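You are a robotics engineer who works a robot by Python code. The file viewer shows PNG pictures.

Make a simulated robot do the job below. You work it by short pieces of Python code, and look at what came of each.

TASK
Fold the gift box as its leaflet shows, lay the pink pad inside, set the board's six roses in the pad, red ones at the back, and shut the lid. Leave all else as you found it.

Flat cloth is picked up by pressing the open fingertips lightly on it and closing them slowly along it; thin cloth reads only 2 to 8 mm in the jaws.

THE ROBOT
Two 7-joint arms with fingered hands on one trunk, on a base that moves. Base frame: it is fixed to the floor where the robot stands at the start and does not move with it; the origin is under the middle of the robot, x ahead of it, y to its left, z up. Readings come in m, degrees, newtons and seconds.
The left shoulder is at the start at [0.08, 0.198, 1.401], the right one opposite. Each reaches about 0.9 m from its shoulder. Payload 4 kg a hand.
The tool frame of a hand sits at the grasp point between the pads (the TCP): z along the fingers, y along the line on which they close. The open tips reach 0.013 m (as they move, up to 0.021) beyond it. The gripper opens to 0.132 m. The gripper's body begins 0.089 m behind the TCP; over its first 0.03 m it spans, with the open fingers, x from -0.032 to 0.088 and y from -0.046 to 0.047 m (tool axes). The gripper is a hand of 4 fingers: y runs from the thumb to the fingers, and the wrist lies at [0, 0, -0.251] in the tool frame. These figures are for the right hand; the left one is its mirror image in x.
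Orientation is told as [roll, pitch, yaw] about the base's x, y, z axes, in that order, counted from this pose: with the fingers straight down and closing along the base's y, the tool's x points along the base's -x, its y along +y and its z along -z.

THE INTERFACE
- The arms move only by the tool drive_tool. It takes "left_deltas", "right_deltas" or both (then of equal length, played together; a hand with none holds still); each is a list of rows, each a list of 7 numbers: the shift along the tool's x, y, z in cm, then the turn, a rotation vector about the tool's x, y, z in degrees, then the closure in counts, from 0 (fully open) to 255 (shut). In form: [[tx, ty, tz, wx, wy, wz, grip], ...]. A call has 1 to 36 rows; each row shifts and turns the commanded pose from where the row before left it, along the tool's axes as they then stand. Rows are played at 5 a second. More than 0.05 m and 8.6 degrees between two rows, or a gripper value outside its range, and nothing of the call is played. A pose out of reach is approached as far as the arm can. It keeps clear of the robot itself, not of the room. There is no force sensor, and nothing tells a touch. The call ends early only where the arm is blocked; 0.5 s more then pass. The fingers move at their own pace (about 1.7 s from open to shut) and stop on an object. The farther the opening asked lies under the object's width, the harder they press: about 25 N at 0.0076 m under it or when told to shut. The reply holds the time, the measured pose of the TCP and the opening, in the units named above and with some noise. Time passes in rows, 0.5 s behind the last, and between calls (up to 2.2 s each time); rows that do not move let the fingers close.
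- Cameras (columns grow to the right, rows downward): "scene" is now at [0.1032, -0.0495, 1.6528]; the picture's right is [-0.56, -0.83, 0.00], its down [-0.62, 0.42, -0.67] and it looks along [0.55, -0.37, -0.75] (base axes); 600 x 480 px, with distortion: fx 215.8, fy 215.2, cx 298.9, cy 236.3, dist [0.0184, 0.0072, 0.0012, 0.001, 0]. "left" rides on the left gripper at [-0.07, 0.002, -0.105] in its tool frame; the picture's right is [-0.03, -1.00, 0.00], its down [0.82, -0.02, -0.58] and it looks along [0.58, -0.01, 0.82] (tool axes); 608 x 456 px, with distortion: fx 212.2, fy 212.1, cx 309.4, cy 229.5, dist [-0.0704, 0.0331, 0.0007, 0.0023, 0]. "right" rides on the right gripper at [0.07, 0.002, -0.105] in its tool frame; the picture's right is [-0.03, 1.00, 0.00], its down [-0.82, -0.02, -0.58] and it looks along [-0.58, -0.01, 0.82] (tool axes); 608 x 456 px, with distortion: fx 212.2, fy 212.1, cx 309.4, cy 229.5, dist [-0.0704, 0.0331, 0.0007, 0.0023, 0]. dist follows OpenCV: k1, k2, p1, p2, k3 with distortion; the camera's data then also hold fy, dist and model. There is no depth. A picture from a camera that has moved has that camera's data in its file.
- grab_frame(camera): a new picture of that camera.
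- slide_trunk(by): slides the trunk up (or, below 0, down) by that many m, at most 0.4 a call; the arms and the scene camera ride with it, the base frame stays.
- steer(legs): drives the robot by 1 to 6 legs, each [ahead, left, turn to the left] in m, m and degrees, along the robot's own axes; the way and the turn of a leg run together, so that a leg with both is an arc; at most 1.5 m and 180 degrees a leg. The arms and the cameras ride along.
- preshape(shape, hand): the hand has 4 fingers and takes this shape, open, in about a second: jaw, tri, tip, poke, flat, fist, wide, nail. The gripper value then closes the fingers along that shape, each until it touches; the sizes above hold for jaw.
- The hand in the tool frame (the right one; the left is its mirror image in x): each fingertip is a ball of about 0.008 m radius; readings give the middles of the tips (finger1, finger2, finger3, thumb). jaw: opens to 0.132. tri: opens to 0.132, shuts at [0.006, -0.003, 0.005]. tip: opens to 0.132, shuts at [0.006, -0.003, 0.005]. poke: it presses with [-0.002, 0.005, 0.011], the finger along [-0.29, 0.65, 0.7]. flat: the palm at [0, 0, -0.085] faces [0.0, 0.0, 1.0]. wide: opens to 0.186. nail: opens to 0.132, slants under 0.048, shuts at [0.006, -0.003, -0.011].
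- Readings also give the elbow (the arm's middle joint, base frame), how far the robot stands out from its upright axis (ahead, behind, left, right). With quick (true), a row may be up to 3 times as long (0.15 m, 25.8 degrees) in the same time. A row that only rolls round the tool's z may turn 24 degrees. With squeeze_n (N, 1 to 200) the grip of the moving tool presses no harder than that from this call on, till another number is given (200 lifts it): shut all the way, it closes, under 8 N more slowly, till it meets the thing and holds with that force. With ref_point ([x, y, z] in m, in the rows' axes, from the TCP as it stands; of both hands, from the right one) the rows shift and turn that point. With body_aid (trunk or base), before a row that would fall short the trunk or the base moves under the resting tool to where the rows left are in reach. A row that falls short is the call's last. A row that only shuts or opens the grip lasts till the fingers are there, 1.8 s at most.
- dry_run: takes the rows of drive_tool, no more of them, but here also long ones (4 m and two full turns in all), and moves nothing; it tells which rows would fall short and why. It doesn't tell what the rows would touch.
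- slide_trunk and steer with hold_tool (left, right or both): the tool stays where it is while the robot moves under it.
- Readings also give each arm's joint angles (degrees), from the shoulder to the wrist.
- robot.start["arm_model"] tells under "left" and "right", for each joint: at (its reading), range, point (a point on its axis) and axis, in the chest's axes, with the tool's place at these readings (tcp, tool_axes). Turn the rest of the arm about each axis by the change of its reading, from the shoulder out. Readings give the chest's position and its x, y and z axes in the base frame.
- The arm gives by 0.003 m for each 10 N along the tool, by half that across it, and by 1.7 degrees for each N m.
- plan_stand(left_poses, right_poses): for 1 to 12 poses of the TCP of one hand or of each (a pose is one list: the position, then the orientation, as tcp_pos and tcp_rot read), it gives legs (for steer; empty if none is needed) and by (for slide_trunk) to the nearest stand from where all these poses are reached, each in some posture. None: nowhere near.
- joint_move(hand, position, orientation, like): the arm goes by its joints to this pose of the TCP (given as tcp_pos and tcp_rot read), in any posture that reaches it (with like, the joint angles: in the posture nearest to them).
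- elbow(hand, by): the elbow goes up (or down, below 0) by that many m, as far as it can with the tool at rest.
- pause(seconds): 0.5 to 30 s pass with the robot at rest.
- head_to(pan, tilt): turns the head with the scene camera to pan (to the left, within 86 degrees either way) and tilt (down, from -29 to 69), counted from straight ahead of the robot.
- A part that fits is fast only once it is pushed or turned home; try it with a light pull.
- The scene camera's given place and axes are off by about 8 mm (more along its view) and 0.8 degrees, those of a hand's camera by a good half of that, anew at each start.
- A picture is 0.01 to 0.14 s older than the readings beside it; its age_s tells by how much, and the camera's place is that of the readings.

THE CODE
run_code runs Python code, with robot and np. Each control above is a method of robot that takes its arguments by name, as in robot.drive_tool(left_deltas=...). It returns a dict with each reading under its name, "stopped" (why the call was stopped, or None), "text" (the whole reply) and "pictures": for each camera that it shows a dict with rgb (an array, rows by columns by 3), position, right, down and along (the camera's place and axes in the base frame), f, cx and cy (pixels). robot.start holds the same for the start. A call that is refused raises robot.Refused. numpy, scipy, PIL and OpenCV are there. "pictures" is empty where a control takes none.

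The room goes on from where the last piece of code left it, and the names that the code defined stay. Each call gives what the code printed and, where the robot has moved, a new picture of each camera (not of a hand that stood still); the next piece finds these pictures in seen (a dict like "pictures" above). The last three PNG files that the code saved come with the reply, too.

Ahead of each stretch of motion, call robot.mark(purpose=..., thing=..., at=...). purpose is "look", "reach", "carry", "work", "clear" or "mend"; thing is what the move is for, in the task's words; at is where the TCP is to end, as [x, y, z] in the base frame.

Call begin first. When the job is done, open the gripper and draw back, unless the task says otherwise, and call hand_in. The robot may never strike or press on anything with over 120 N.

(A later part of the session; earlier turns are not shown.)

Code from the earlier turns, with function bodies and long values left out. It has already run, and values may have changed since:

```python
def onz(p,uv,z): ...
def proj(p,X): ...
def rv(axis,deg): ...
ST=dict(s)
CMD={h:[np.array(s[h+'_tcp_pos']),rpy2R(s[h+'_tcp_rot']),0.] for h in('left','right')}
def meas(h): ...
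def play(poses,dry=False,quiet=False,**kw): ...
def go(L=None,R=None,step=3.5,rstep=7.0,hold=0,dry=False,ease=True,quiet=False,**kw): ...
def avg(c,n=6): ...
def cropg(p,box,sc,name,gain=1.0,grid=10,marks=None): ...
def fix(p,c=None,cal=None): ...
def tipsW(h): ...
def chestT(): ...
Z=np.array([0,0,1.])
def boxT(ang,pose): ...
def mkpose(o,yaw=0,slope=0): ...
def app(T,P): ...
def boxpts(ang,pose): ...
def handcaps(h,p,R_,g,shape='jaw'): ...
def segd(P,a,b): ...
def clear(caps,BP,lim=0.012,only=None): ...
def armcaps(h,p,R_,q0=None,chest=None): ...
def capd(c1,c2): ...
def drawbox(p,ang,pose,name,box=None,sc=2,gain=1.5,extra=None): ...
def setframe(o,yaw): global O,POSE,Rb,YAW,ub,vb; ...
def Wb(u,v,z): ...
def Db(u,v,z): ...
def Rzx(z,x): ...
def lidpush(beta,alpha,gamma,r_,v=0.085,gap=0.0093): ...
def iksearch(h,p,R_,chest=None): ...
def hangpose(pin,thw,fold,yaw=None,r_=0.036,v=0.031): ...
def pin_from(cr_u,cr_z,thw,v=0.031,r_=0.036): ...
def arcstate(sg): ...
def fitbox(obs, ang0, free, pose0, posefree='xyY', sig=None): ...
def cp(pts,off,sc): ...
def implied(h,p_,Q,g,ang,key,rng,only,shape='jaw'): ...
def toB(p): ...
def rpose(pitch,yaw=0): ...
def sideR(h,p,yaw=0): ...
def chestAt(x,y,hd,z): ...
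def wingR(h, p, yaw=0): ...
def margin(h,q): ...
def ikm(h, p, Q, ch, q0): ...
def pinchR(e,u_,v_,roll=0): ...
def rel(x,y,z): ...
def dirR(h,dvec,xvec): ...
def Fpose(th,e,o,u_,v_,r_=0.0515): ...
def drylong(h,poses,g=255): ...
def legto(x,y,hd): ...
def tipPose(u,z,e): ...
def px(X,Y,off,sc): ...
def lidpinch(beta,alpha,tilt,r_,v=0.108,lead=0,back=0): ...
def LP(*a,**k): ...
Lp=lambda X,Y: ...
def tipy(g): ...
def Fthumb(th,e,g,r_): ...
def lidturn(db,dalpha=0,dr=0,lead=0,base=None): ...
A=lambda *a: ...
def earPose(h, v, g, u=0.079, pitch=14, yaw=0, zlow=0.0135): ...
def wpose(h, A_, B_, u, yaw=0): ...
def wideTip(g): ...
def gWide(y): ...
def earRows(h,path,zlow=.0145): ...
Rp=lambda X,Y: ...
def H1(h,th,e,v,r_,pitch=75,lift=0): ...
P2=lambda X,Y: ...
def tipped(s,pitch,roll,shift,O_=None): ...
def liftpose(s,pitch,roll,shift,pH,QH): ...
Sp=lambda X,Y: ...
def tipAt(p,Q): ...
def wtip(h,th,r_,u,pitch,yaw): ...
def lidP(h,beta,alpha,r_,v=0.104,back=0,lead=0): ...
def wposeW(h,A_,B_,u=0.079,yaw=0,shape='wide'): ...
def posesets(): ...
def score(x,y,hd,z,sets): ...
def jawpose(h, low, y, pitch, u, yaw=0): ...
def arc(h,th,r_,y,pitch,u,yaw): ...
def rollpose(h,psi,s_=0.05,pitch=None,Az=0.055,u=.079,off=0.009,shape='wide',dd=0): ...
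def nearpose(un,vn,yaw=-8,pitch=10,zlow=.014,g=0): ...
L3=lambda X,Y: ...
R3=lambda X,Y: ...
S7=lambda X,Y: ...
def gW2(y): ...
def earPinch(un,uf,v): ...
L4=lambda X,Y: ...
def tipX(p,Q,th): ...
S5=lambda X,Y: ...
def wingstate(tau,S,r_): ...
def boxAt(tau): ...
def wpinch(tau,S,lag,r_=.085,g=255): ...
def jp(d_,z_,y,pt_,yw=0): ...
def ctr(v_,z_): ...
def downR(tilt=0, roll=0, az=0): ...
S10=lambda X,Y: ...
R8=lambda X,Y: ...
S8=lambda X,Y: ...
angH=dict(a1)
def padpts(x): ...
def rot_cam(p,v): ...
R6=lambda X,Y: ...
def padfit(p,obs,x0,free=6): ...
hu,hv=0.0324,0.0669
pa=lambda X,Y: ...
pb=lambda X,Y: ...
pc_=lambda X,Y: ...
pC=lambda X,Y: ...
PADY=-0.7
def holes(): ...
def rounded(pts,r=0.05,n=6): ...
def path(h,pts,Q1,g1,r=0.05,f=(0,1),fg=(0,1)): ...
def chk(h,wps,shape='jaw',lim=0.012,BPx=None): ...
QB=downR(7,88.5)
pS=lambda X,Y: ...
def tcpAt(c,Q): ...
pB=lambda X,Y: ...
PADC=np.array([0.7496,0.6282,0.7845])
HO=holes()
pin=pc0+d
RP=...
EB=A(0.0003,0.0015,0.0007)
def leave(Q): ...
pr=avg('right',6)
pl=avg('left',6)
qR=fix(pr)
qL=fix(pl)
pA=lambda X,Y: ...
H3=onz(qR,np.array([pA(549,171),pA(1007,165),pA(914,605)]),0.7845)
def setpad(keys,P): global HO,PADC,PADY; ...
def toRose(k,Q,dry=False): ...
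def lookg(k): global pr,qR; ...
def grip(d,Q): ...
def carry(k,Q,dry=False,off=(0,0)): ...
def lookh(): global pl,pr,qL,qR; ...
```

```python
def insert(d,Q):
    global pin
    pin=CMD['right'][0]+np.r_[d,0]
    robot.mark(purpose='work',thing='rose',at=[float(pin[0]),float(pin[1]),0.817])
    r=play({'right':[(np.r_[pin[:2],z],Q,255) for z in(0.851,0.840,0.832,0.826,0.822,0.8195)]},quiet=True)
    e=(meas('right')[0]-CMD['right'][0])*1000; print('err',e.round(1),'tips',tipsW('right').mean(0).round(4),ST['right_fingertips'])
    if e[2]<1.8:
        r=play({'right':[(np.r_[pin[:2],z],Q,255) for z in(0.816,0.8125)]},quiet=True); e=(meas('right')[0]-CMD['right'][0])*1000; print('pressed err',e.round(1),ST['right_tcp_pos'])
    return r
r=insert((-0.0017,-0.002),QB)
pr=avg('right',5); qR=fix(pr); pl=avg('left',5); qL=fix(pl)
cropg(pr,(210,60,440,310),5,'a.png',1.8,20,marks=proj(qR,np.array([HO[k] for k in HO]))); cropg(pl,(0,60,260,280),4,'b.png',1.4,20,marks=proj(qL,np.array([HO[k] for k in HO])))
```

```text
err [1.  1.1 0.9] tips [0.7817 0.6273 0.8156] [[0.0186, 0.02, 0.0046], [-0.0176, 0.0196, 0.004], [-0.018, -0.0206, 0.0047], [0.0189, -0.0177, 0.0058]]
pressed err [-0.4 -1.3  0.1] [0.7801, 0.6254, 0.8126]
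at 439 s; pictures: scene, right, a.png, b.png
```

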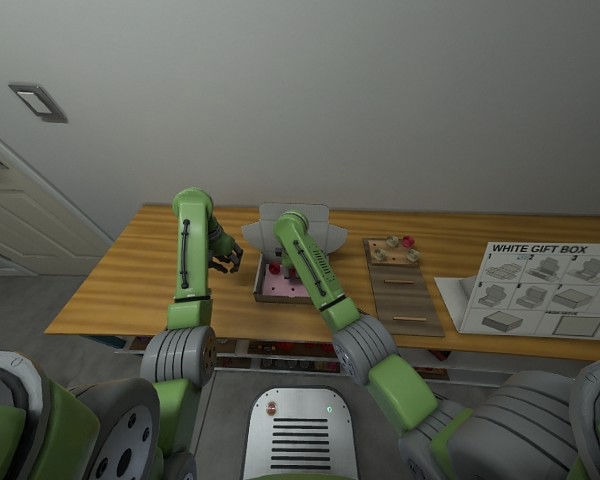

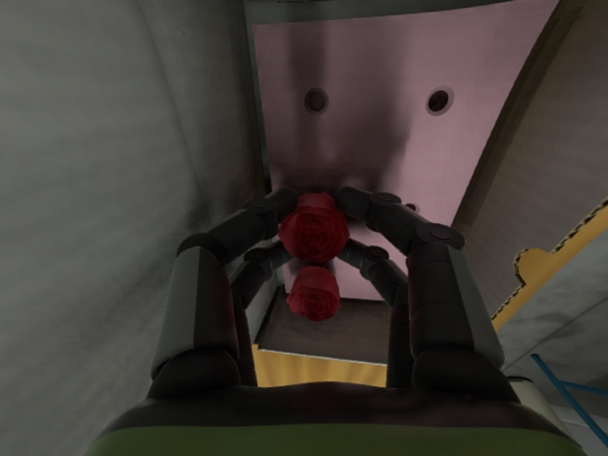

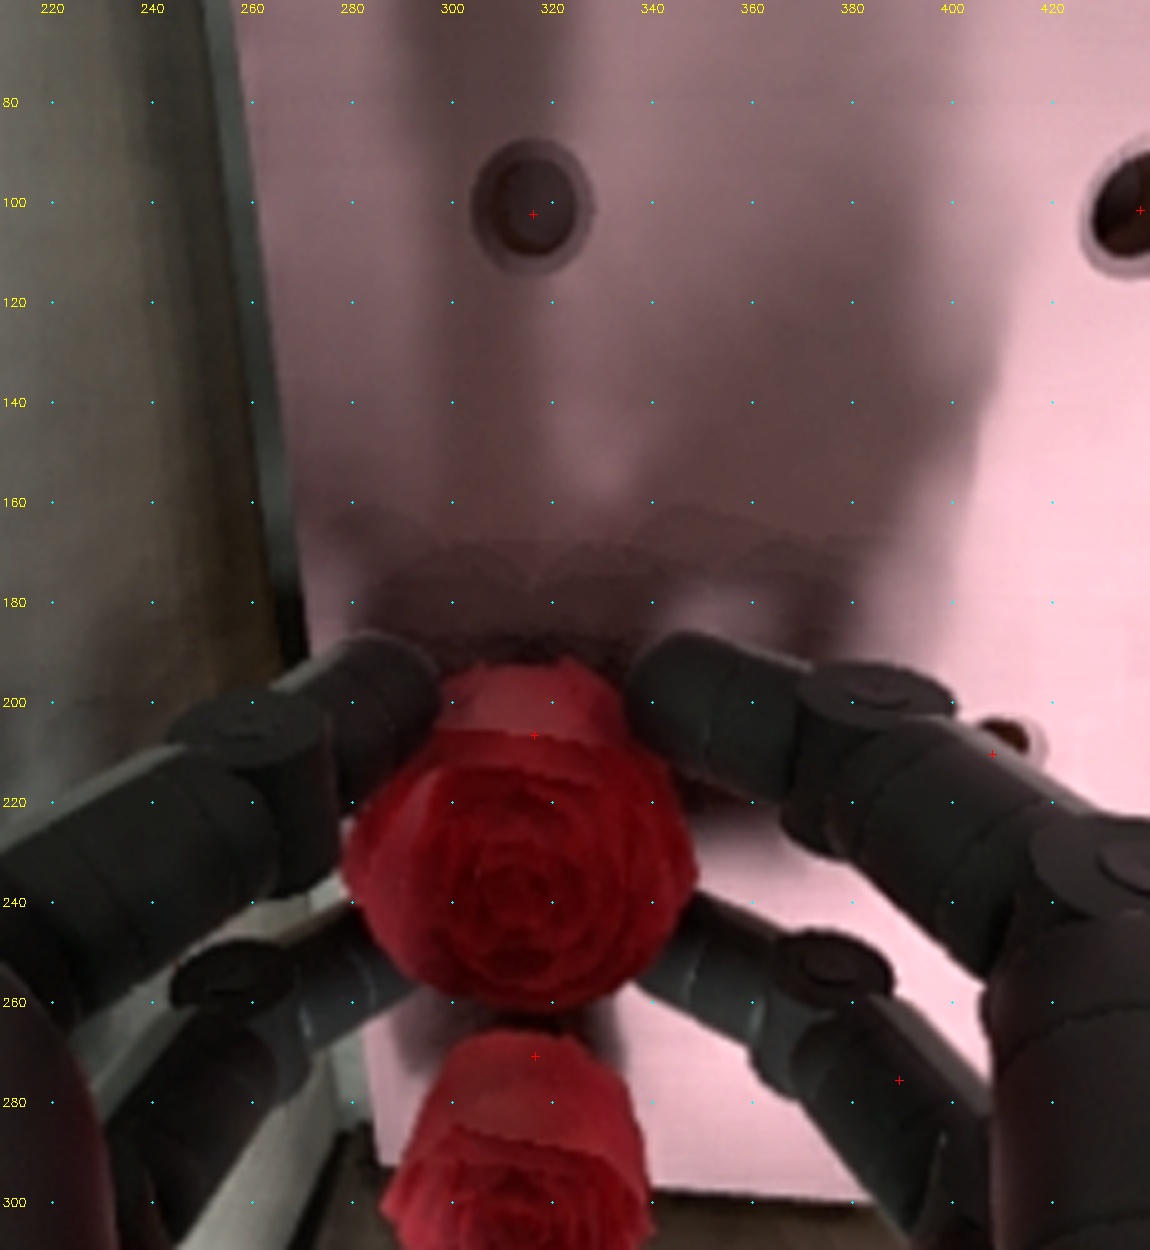

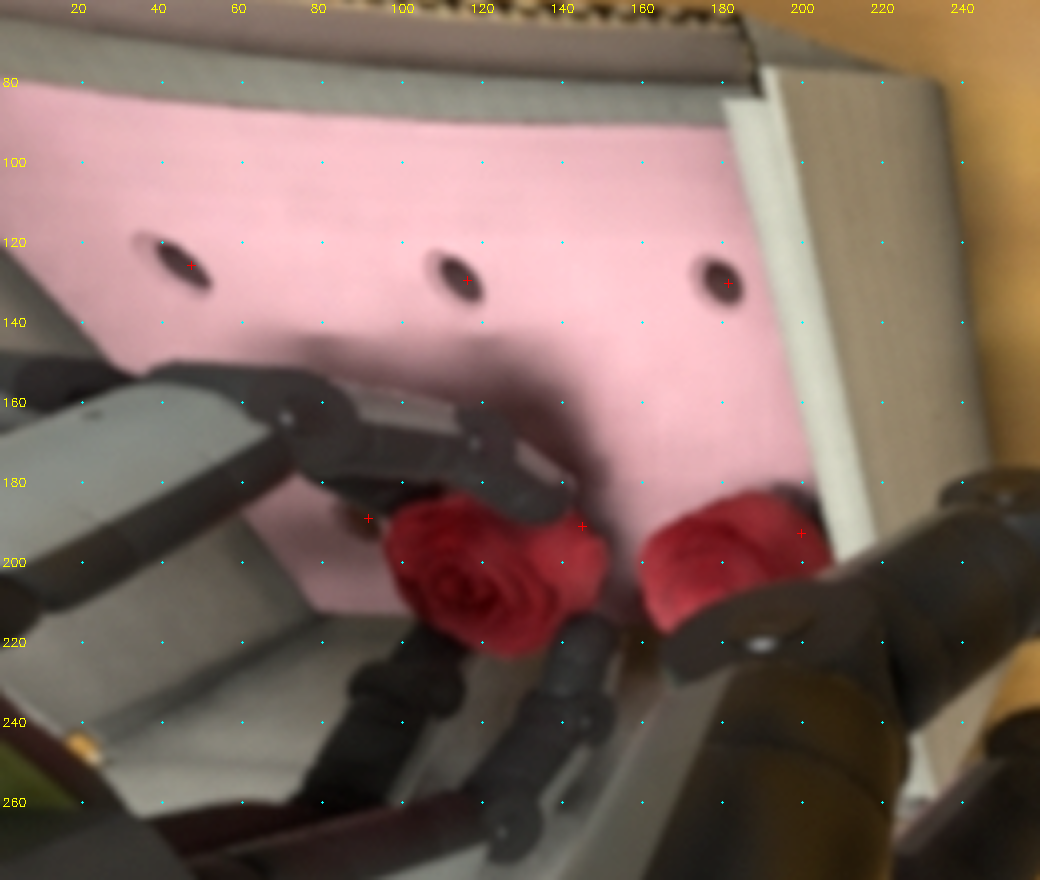

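```python
r=play({'right':[(np.r_[pin[:2],z],QB,255) for z in(0.810,0.8075)]}); print(ST['right_fingertips'])
pr=avg('right',5); qR=fix(pr); pl=avg('left',5); qL=fix(pl)
cropg(pr,(240,170,400,340),6,'a.png',1.8,20); cropg(pl,(80,160,220,240),8,'b.png',1.4,20)
```

```text
left [0.7495 0.8265 0.8851] [  4.2  -0.2 178.2] open 0.0064 err mm [ 2.  -3.2 -1. ] deg 0.9 q [7.1, -19.3, 88.0, 47.3, 73.8, -158.5, -27.6]
right [0.7809 0.6249 0.8123] [-7.1 -0.3 88.7] open 0.0251 err mm [ 0.4 -1.8  4.8] deg 0.2 q [-29.2, -2.5, 64.1, 45.7, 41.1, -125.9, -105.9]
t 439.4 base [0.2676, 0.5977, 0.3] chest [0.2697, 0.5991, 1.2222]
[[0.0186, 0.0178, 0.0036], [-0.0179, 0.0189, 0.0042], [-0.0184, -0.0195, 0.0038], [0.0185, -0.0181, 0.0044]]
at 439 s; pictures: scene, a.png, b.png
```

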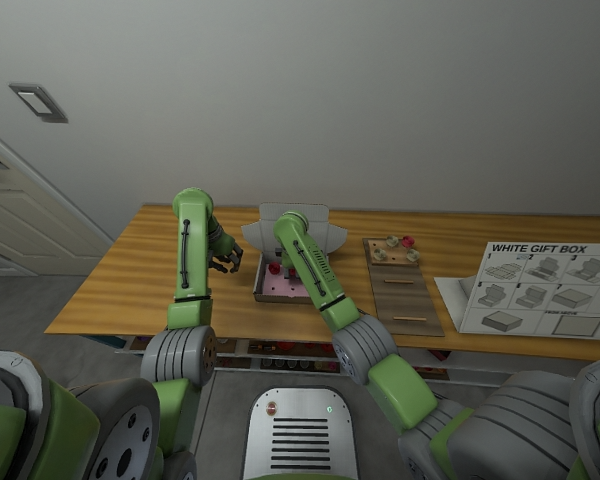

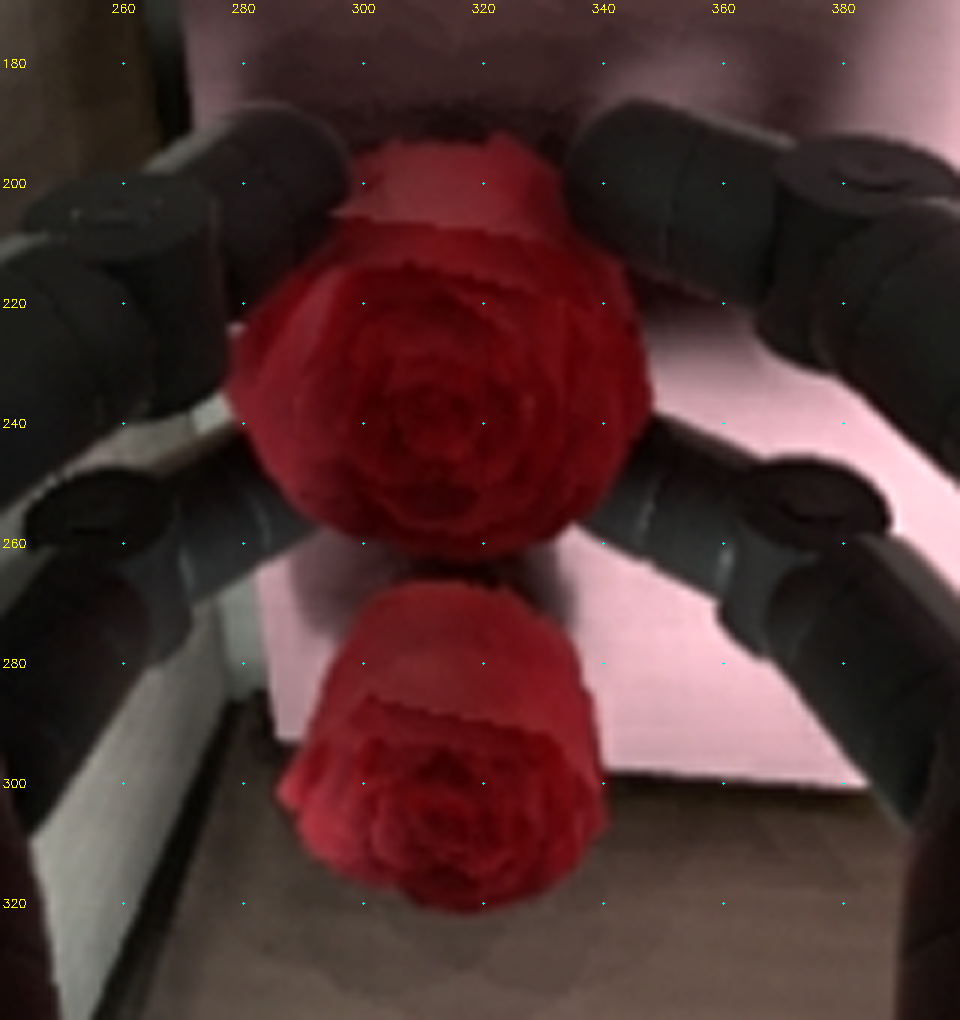

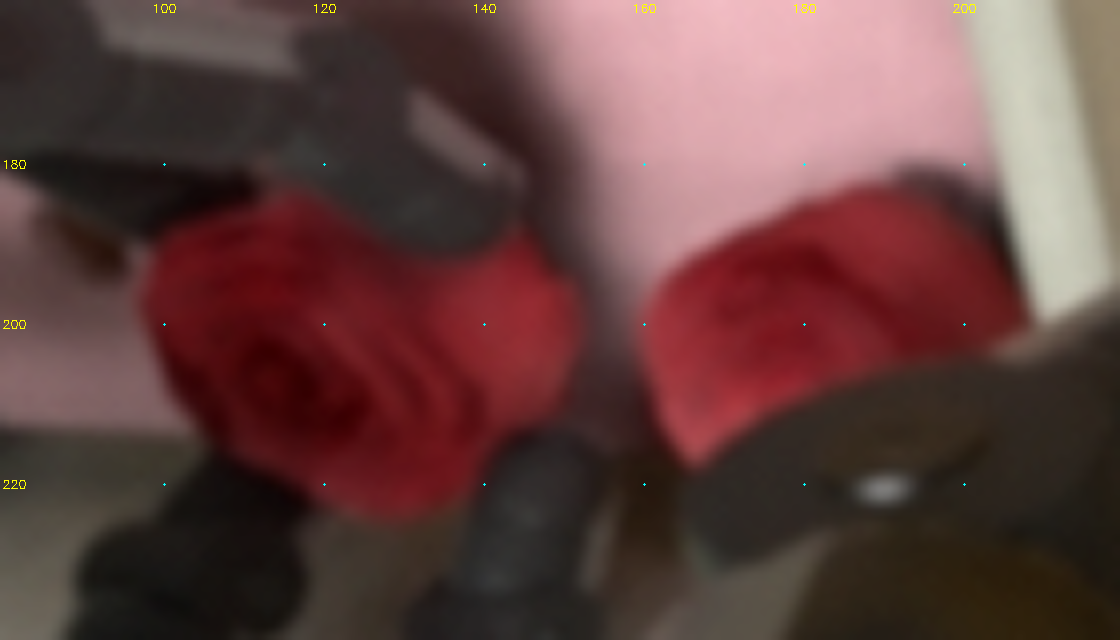

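```python
def leave(Q,g=200):
    p=CMD['right'][0].copy(); z0=meas('right')[0][2]
    robot.mark(purpose='clear',thing='rose',at=[float(p[0]),float(p[1]),0.862])
    return play({'right':[(np.r_[p[:2],z0-0.001],Q,215),(np.r_[p[:2],z0+0.001],Q,g),(np.r_[p[:2],z0+0.002],Q,g),(np.r_[p[:2],z0+0.010],Q,g),(np.r_[p[:2],0.842],Q,g),(np.r_[p[:2],0.862],Q,g)]},quiet=True)
def lookp():
    global pr,qR,pl,qL
    pr=avg('right',6); pl=avg('left',6); qR=fix(pr); qL=fix(pl)
    cropg(pr,(210,60,440,310),5,'a.png',1.8,20,marks=proj(qR,np.array([HO[k] for k in HO]))); cropg(pl,(0,60,260,280),4,'b.png',1.4,20,marks=proj(qL,np.array([HO[k] for k in HO])))
r=leave(QB); lookp()
```

```text
at 441 s; pictures: scene, right, a.png, b.png
```

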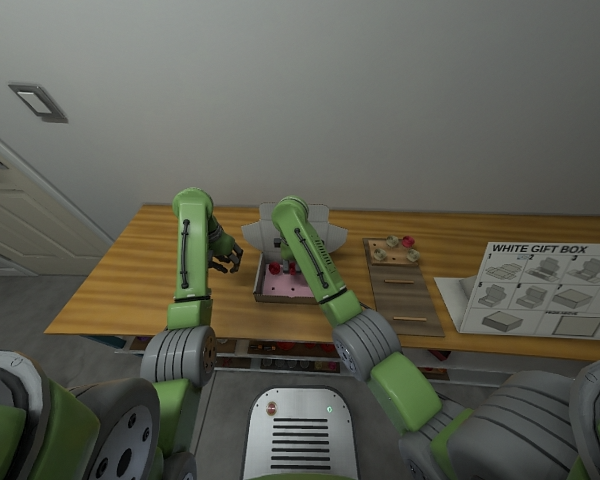

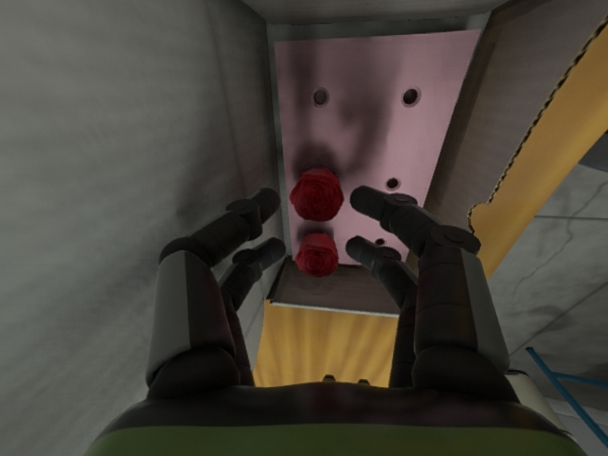

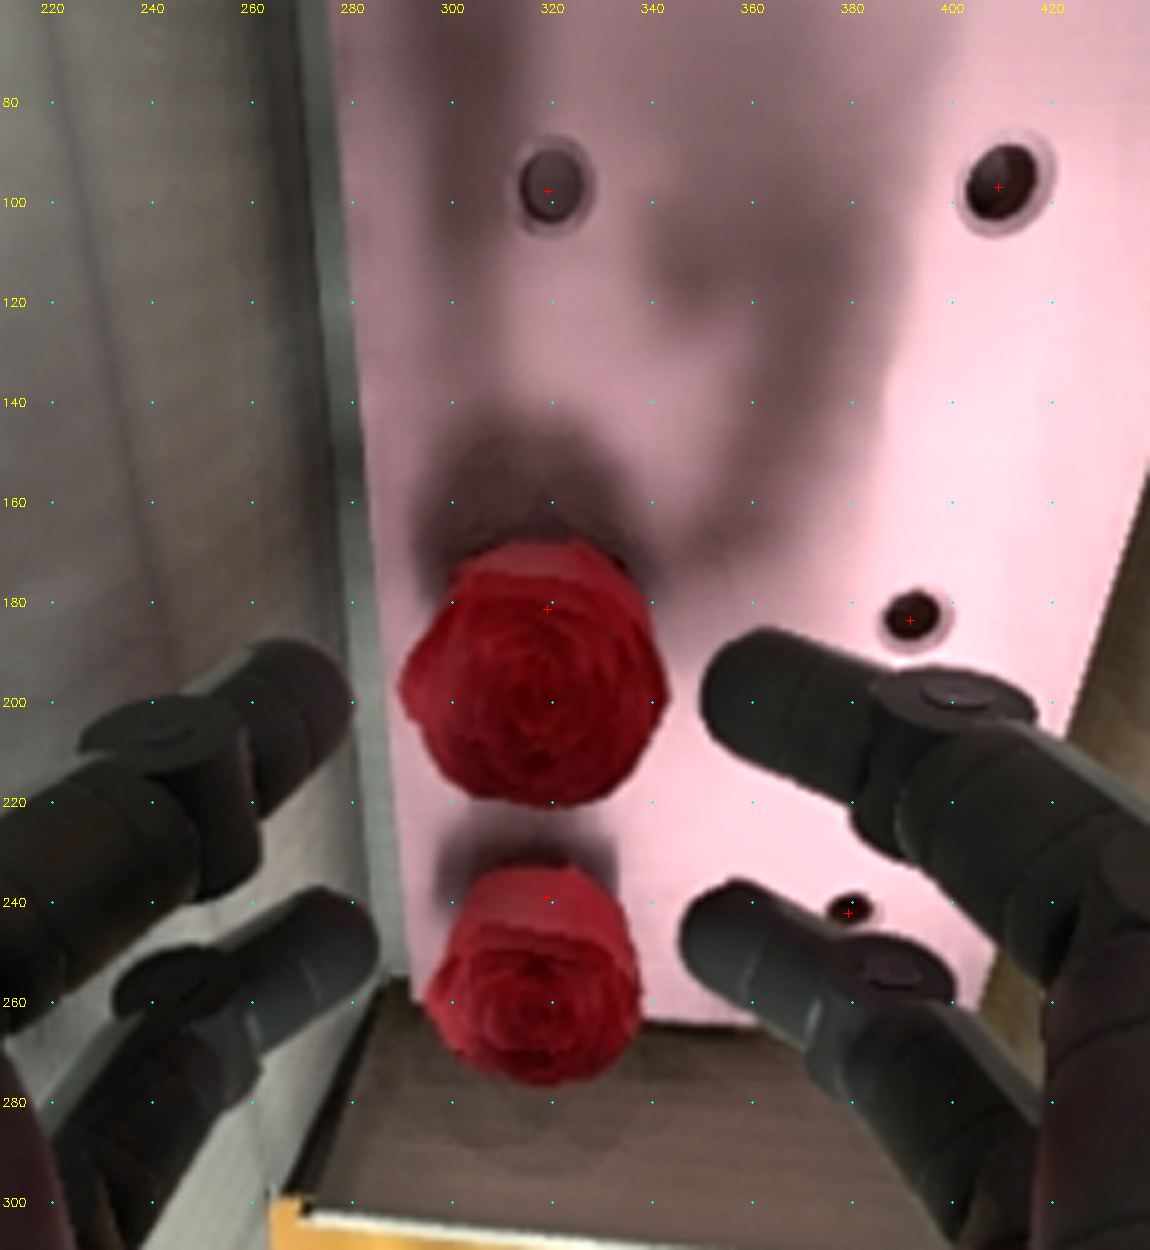

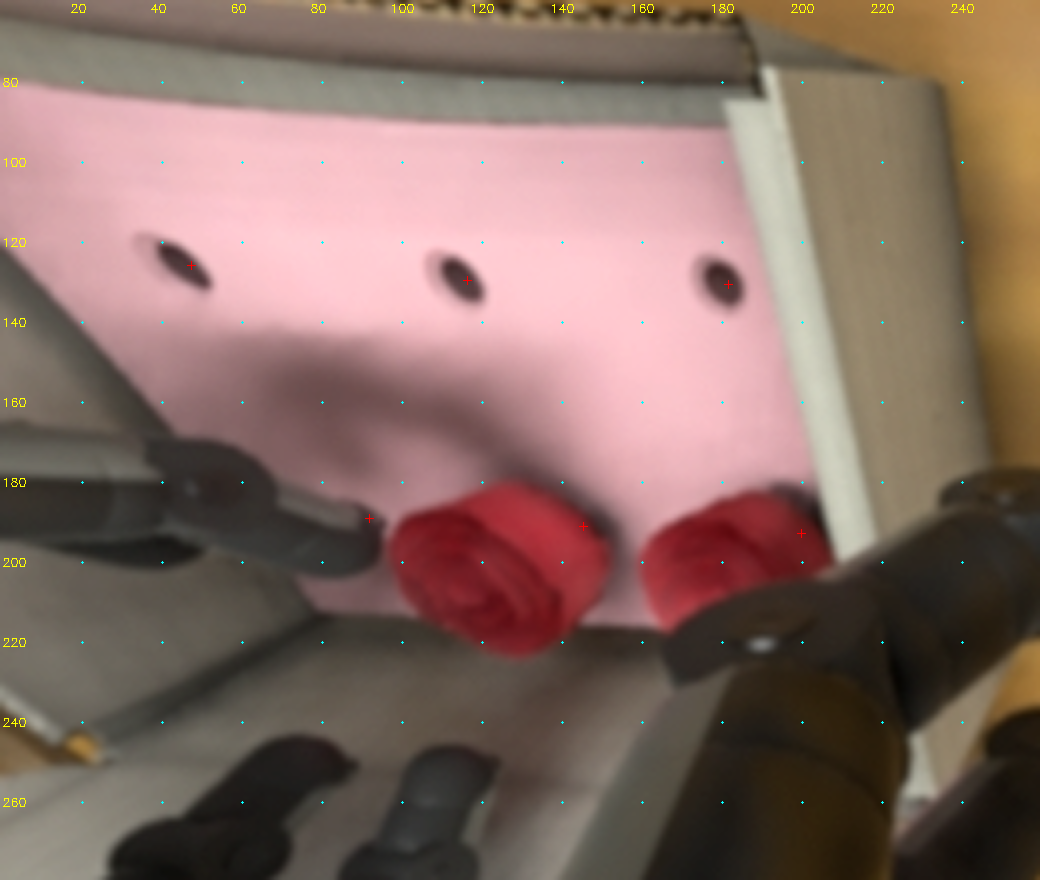

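```python
pA=lambda X,Y:px(X,Y,(210,60),5); pB=lambda X,Y:px(X,Y,(0,60),4)
H3=onz(qR,np.array([pA(551,186),pA(1005,184),pA(914,618)]),0.7845); setpad(['BR','FR','FM'],H3)
print('BM',onz(qR,np.array([pA(535,674)]),0.811).round(4),HO['BM'].round(4),'BL',onz(qR,np.array([pA(535,975)]),0.811).round(4),HO['BL'].round(4))
for k in RP: RP[k][0]+=0.001 if k[0]=='F' else 0
EB=A(0.0,0.0007,0.0)
r=toRose('BR',QB); lookg('BR')
```

```text
pad [0.7499 0.6287 0.7845] -1.24
BM [[0.7826 0.6289 0.811 ]] [0.7823 0.628  0.7845] BL [[0.7841 0.6946 0.811 ]] [0.7837 0.6949 0.7845]
15 rows
left [0.7505 0.8273 0.886 ] [  4.1  -0.2 178.2] open 0.0064 err mm [ 3.  -2.4 -0.1] deg 1.0 q [7.1, -19.7, 88.3, 47.4, 73.9, -158.6, -27.5]
right [0.9086 0.1872 0.8185] [-6.8 -0.2 88.7] open 0.0464 err mm [2.  0.6 0.5] deg 0.3 q [22.1, 33.9, 32.5, 34.3, 41.2, -115.6, -161.9]
t 445.1 base [0.2676, 0.5977, 0.3] chest [0.272, 0.5976, 1.2224]
tips mid [0.9093 0.1869 0.8136] rose [0.9072 0.1873 0.813 ]
at 445 s; pictures: scene, right, a.png
```

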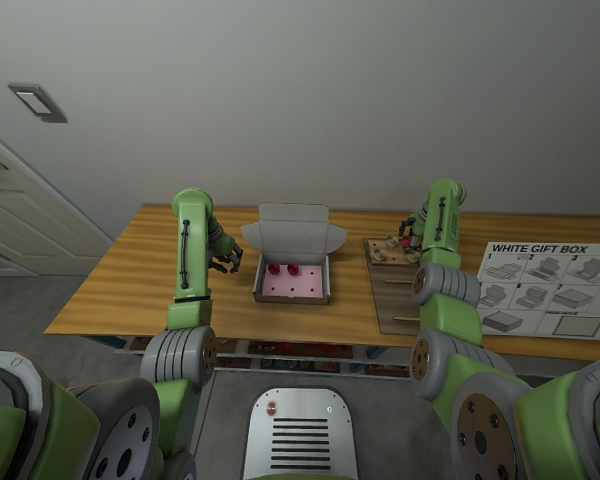

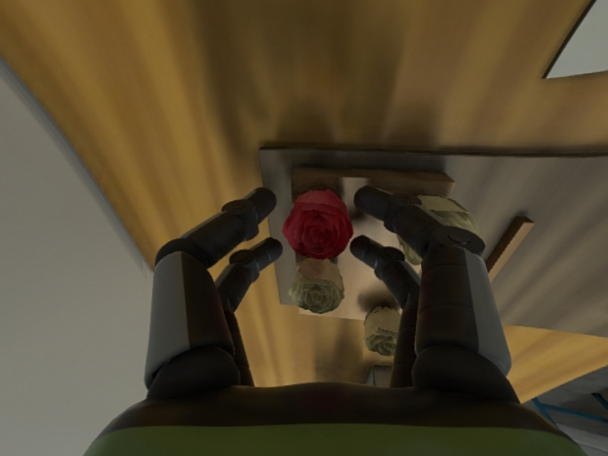

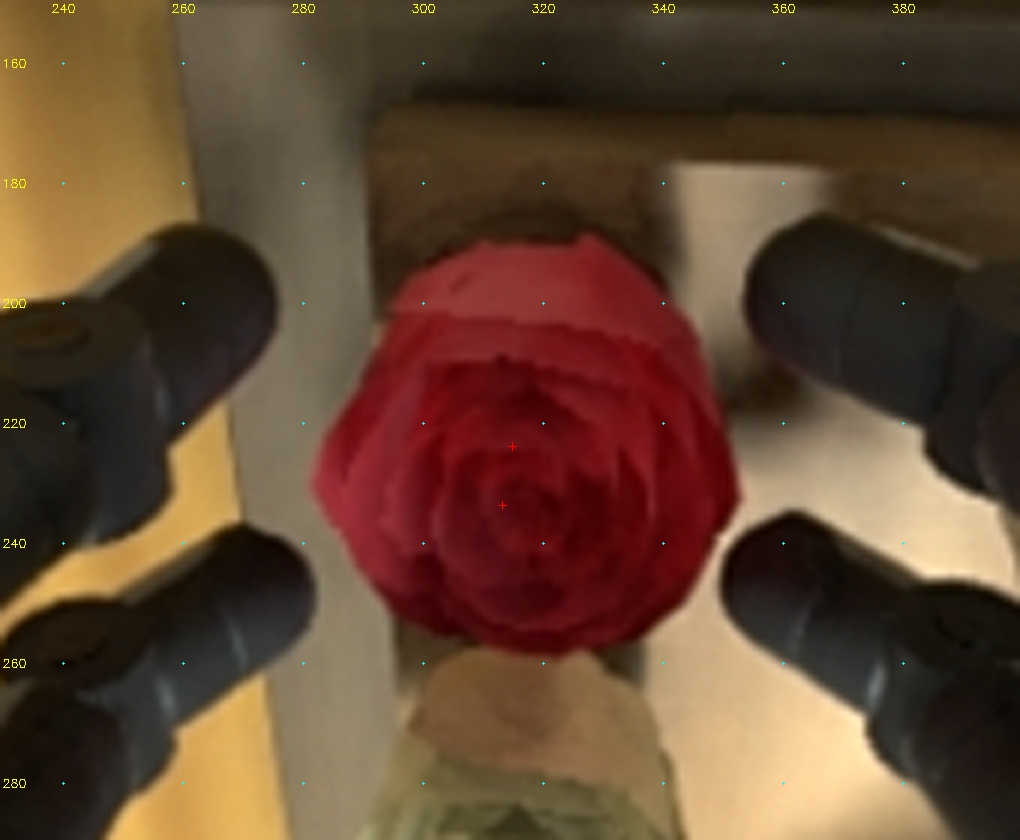

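```python
r=grip((-0.0018,0.0,0.0),QB)
if 0.02<ST['right_opening']<0.034:
    r=carry('BR',QB,off=(-0.0015,0)); lookh()
```

```text
grip 0.0271 [[0.0183, 0.0188, 0.0043], [-0.0184, 0.0182, 0.0047], [-0.0177, -0.0209, 0.0045], [0.0188, -0.0207, 0.0052]] [0.9065, 0.1867, 0.8182]
16 rows
left [0.7491 0.827  0.8855] [  4.1  -0.2 178.2] open 0.0064 err mm [ 1.6 -2.7 -0.6] deg 1.0 q [7.1, -19.7, 88.7, 46.7, 73.2, -157.8, -28.2]
right [0.7798 0.5614 0.8591] [-6.8 -0.1 88.8] open 0.0262 err mm [ 1.1  0.3 -0.9] deg 0.4 q [-22.0, -11.2, 77.6, 46.6, 48.2, -135.6, -106.9]
t 451.1 base [0.2676, 0.5977, 0.3] chest [0.2712, 0.5983, 1.2225]
tips mid [0.7813 0.5613 0.8544] [[0.018, 0.019, 0.0051], [-0.0184, 0.0182, 0.0047], [-0.0187, -0.021, 0.0042], [0.0195, -0.02, 0.0055]]
left box (17, 157, 107, 247)
at 451 s; pictures: scene, right, a.png, b.png
```

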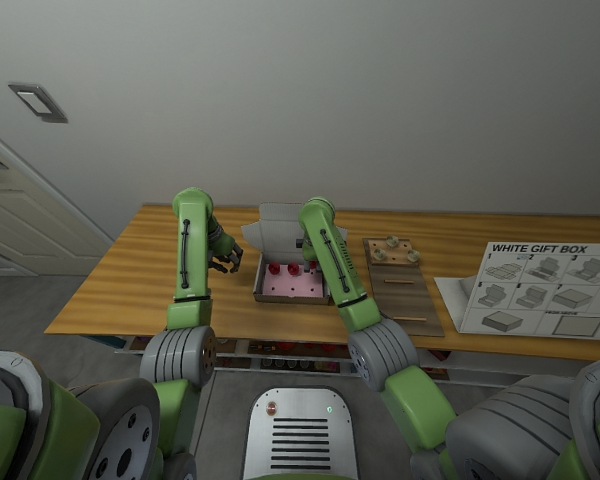

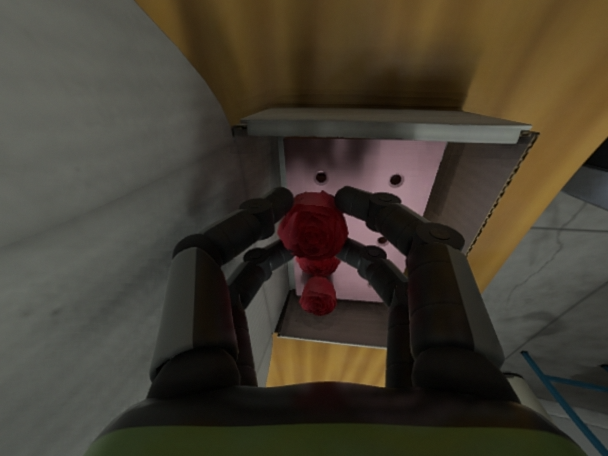

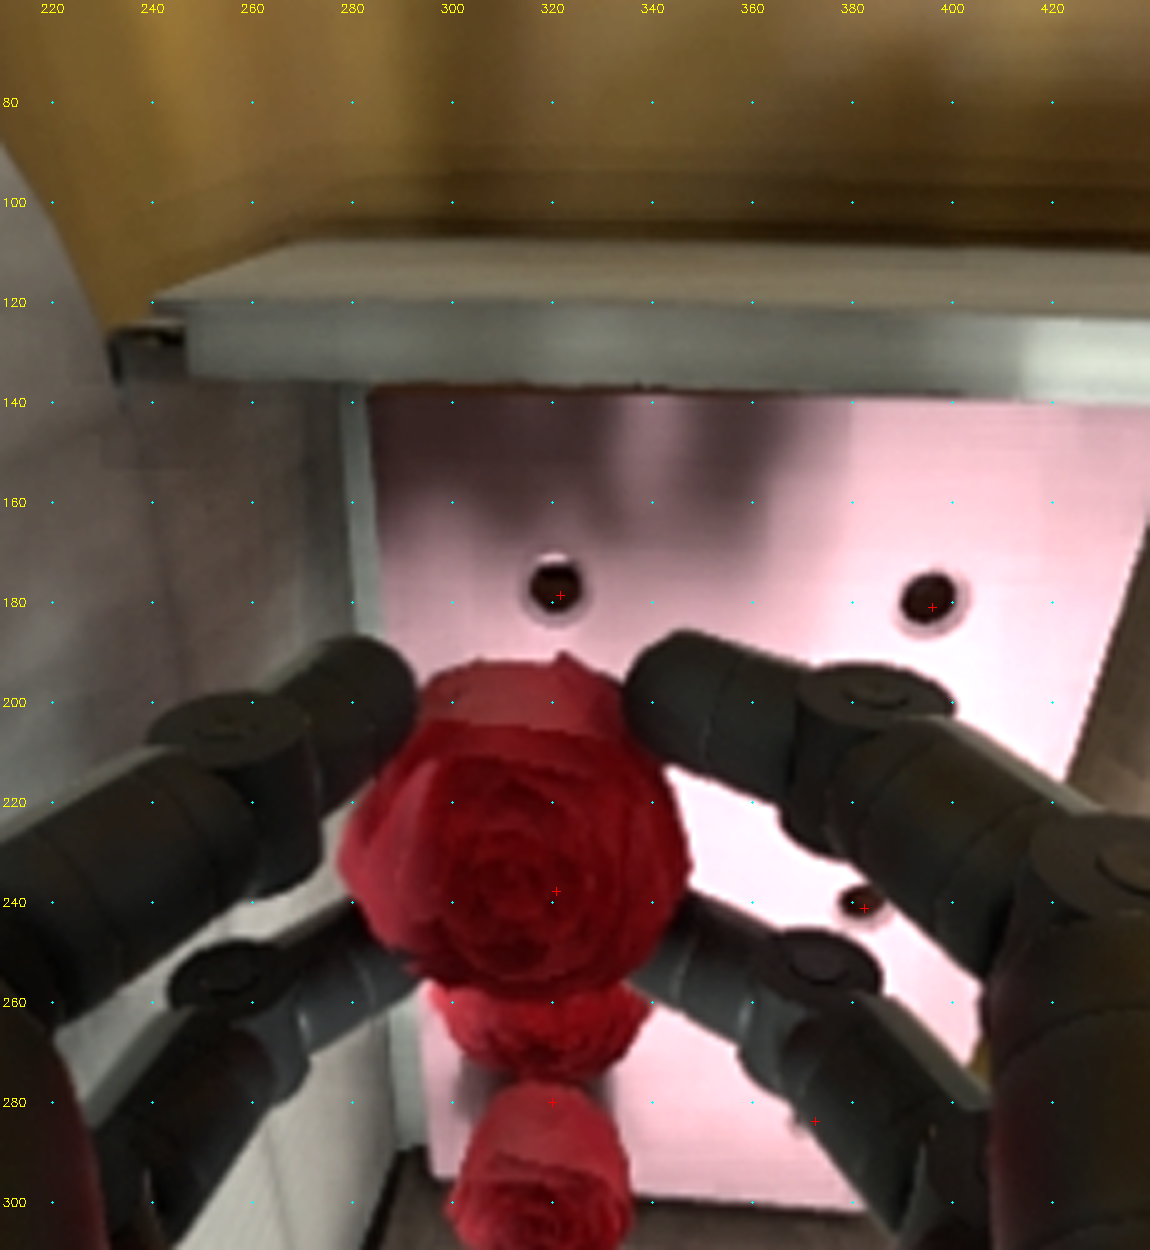

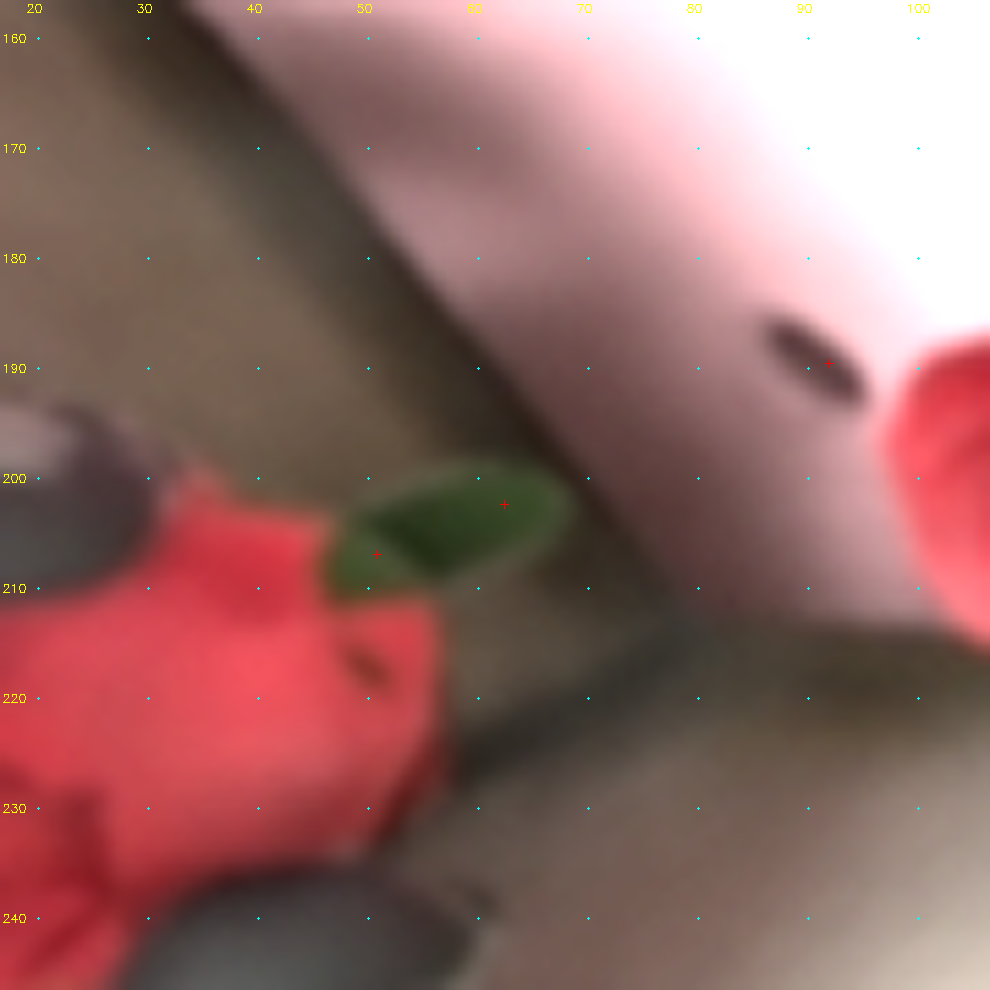

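```python
def insert(d,Q,zend=0.8088):
    global pin
    pin=CMD['right'][0]+np.r_[d,0]
    robot.mark(purpose='work',thing='rose',at=[float(pin[0]),float(pin[1]),0.813])
    r=play({'right':[(np.r_[pin[:2],z],Q,255) for z in(0.851,0.840,0.832,0.826,0.822,0.8185)]},quiet=True)
    e=(meas('right')[0]-CMD['right'][0])*1000; print('err',e.round(1),'tips',tipsW('right').mean(0).round(4),ST['right_fingertips'])
    if e[2]<1.8:
        r=play({'right':[(np.r_[pin[:2],z],Q,255) for z in(0.815,0.8115,zend)]},quiet=True); e=(meas('right')[0]-CMD['right'][0])*1000; print('pressed err',e.round(1),ST['right_tcp_pos'],ST['right_fingertips'])
    return r
r=insert((0.0008,-0.001),QB); lookp()
```

```text
err [ 1.8  0.8 -0.2] tips [0.7826 0.5608 0.8135] [[0.018, 0.019, 0.0051], [-0.0184, 0.0182, 0.0047], [-0.0187, -0.0202, 0.0046], [0.0195, -0.02, 0.0055]]
pressed err [1.7 1.  4.9] [0.7812, 0.5611, 0.8137] [[0.0177, 0.0181, 0.004], [-0.0184, 0.0182, 0.0047], [-0.0187, -0.0202, 0.0046], [0.0195, -0.02, 0.0055]]
at 454 s; pictures: scene, right, a.png, b.png
```

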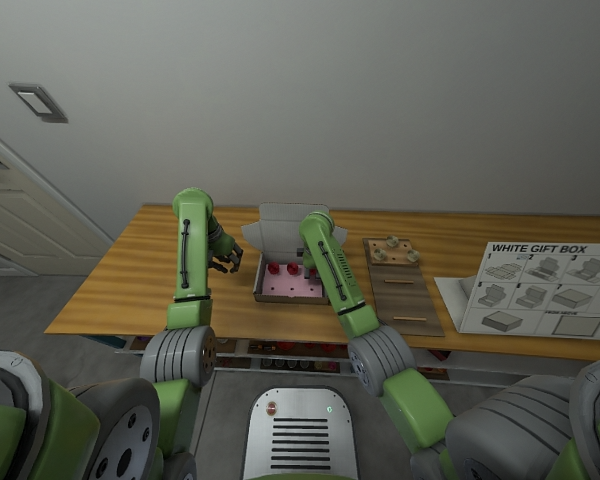

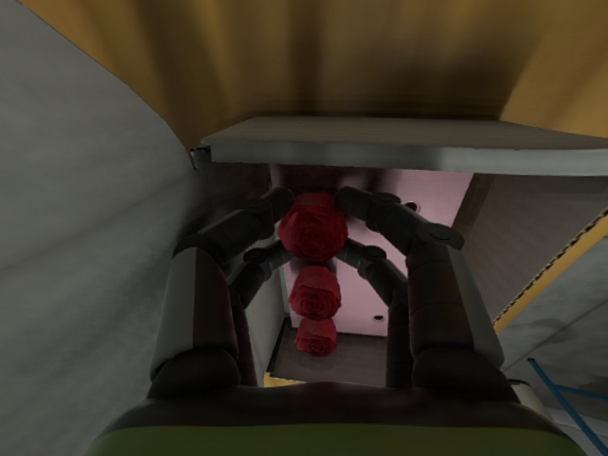

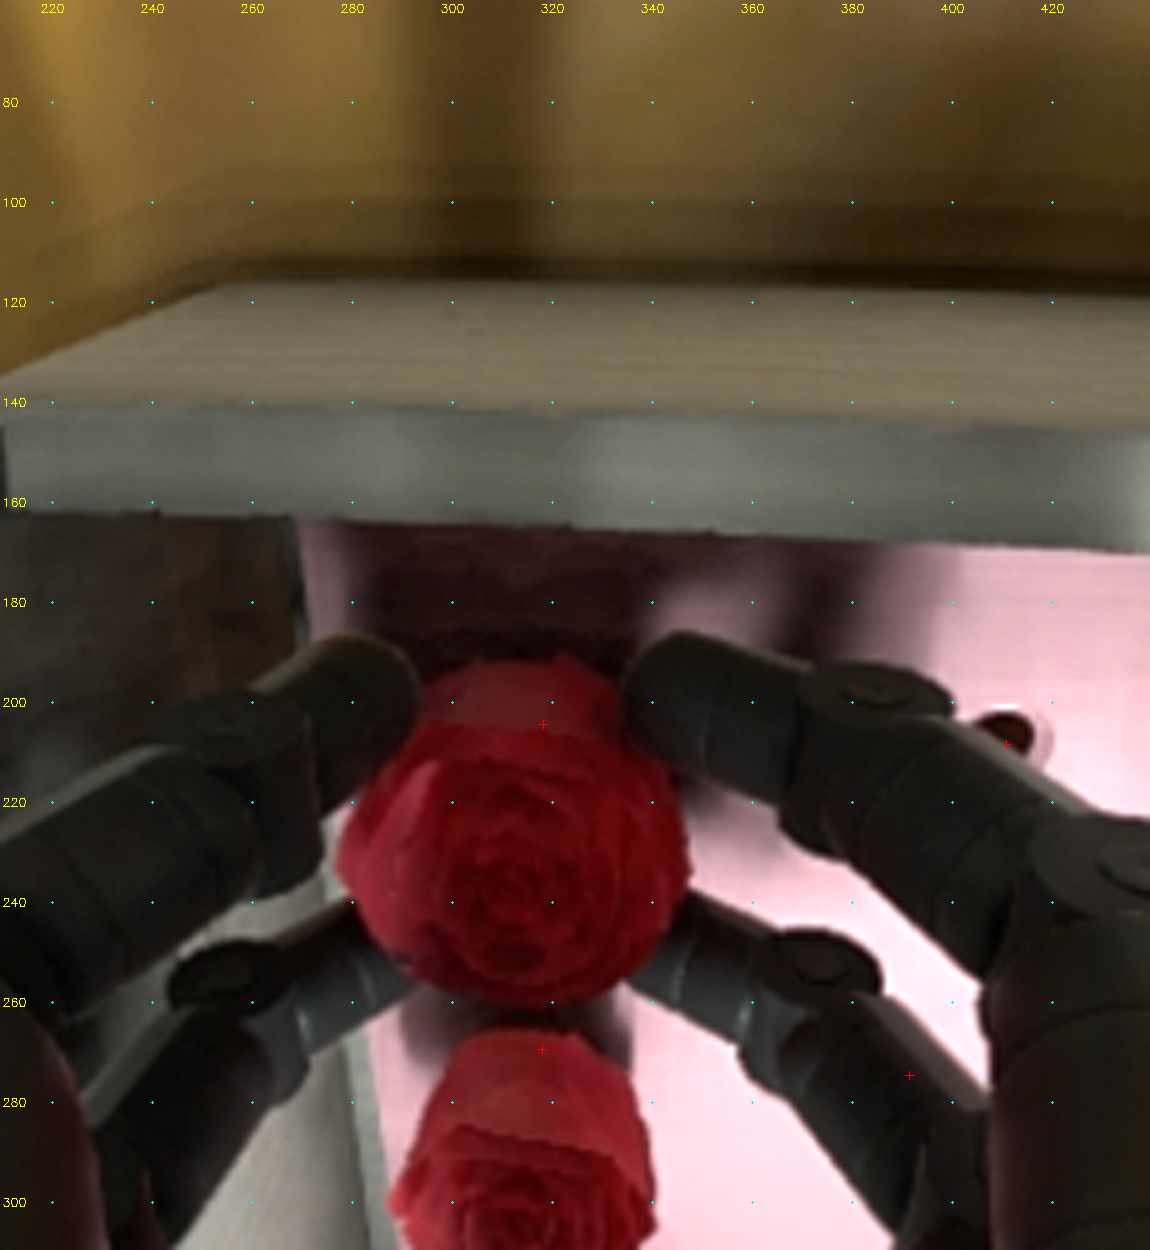

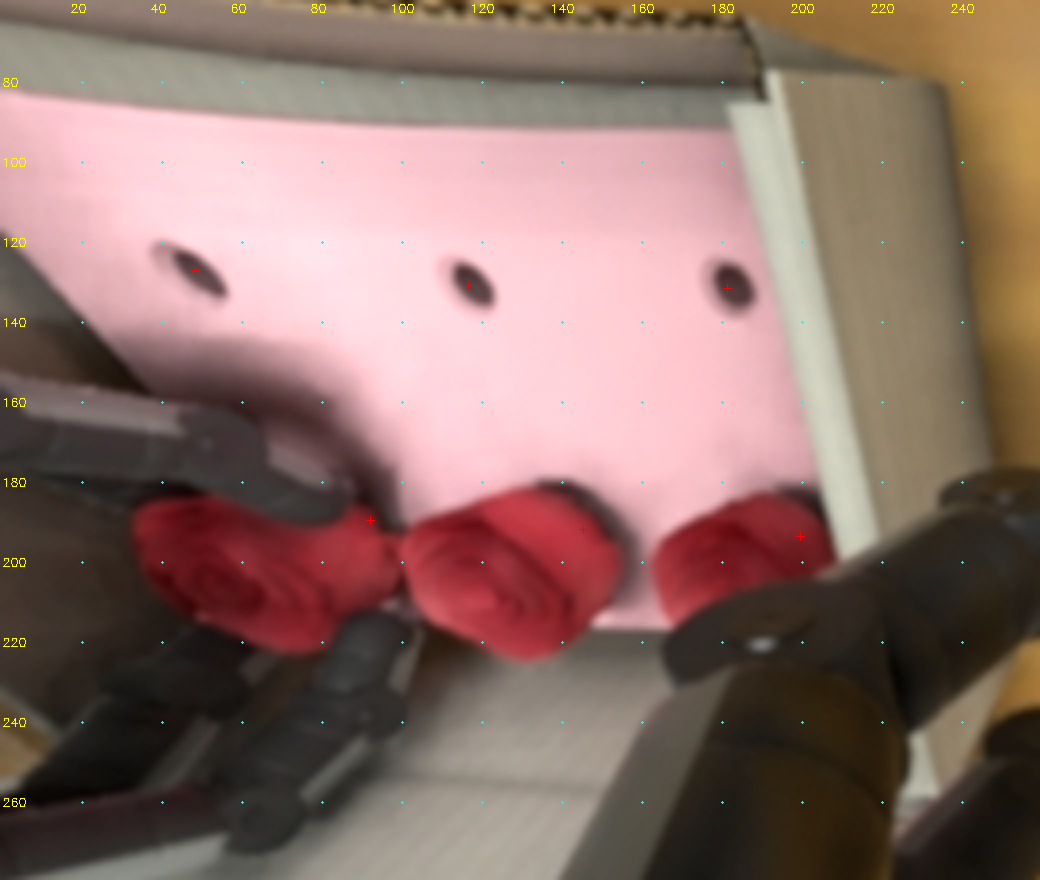

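```python
r=leave(QB); lookp()
QF=downR(-1.5,88.5); BP=boxpts(angH,POSE); ch=chestT(); q0=np.array(ST['right_joint angles'])
for k in('FL','FM','FR'):
    for z,g_ in((0.8135,208),(0.8135,185),(0.86,208),(0.89,208)):
        p=np.r_[HO[k][:2],z]; q,e=ikm('right',p,QF,ch,q0); print(k,z,g_,round(e,2),q[5].round(0),clear(handcaps('right',p,QF,g_,'jaw'),BP,0.012))
```

```text
FL 0.8135 208 0.0 -130.0 {'F': (4.5, '-f2')}
FL 0.8135 185 0.0 -130.0 {'F': (1.2, '-f2')}
FL 0.86 208 0.01 -142.0 {}
FL 0.89 208 0.02 -147.0 {}
FM 0.8135 208 0.0 -140.0 {'F': (5.9, '-f2')}
FM 0.8135 185 0.0 -140.0 {'F': (2.5, '-f2')}
FM 0.86 208 0.02 -148.0 {}
FM 0.89 208 0.04 -152.0 {}
FR 0.8135 208 0.01 -143.0 {'F': (7.2, '-f2')}
FR 0.8135 185 0.01 -143.0 {'F': (3.9, '-f2')}
FR 0.86 208 0.04 -152.0 {}
FR 0.89 208 0.05 -156.0 {}
at 456 s; pictures: scene, right, a.png, b.png
```

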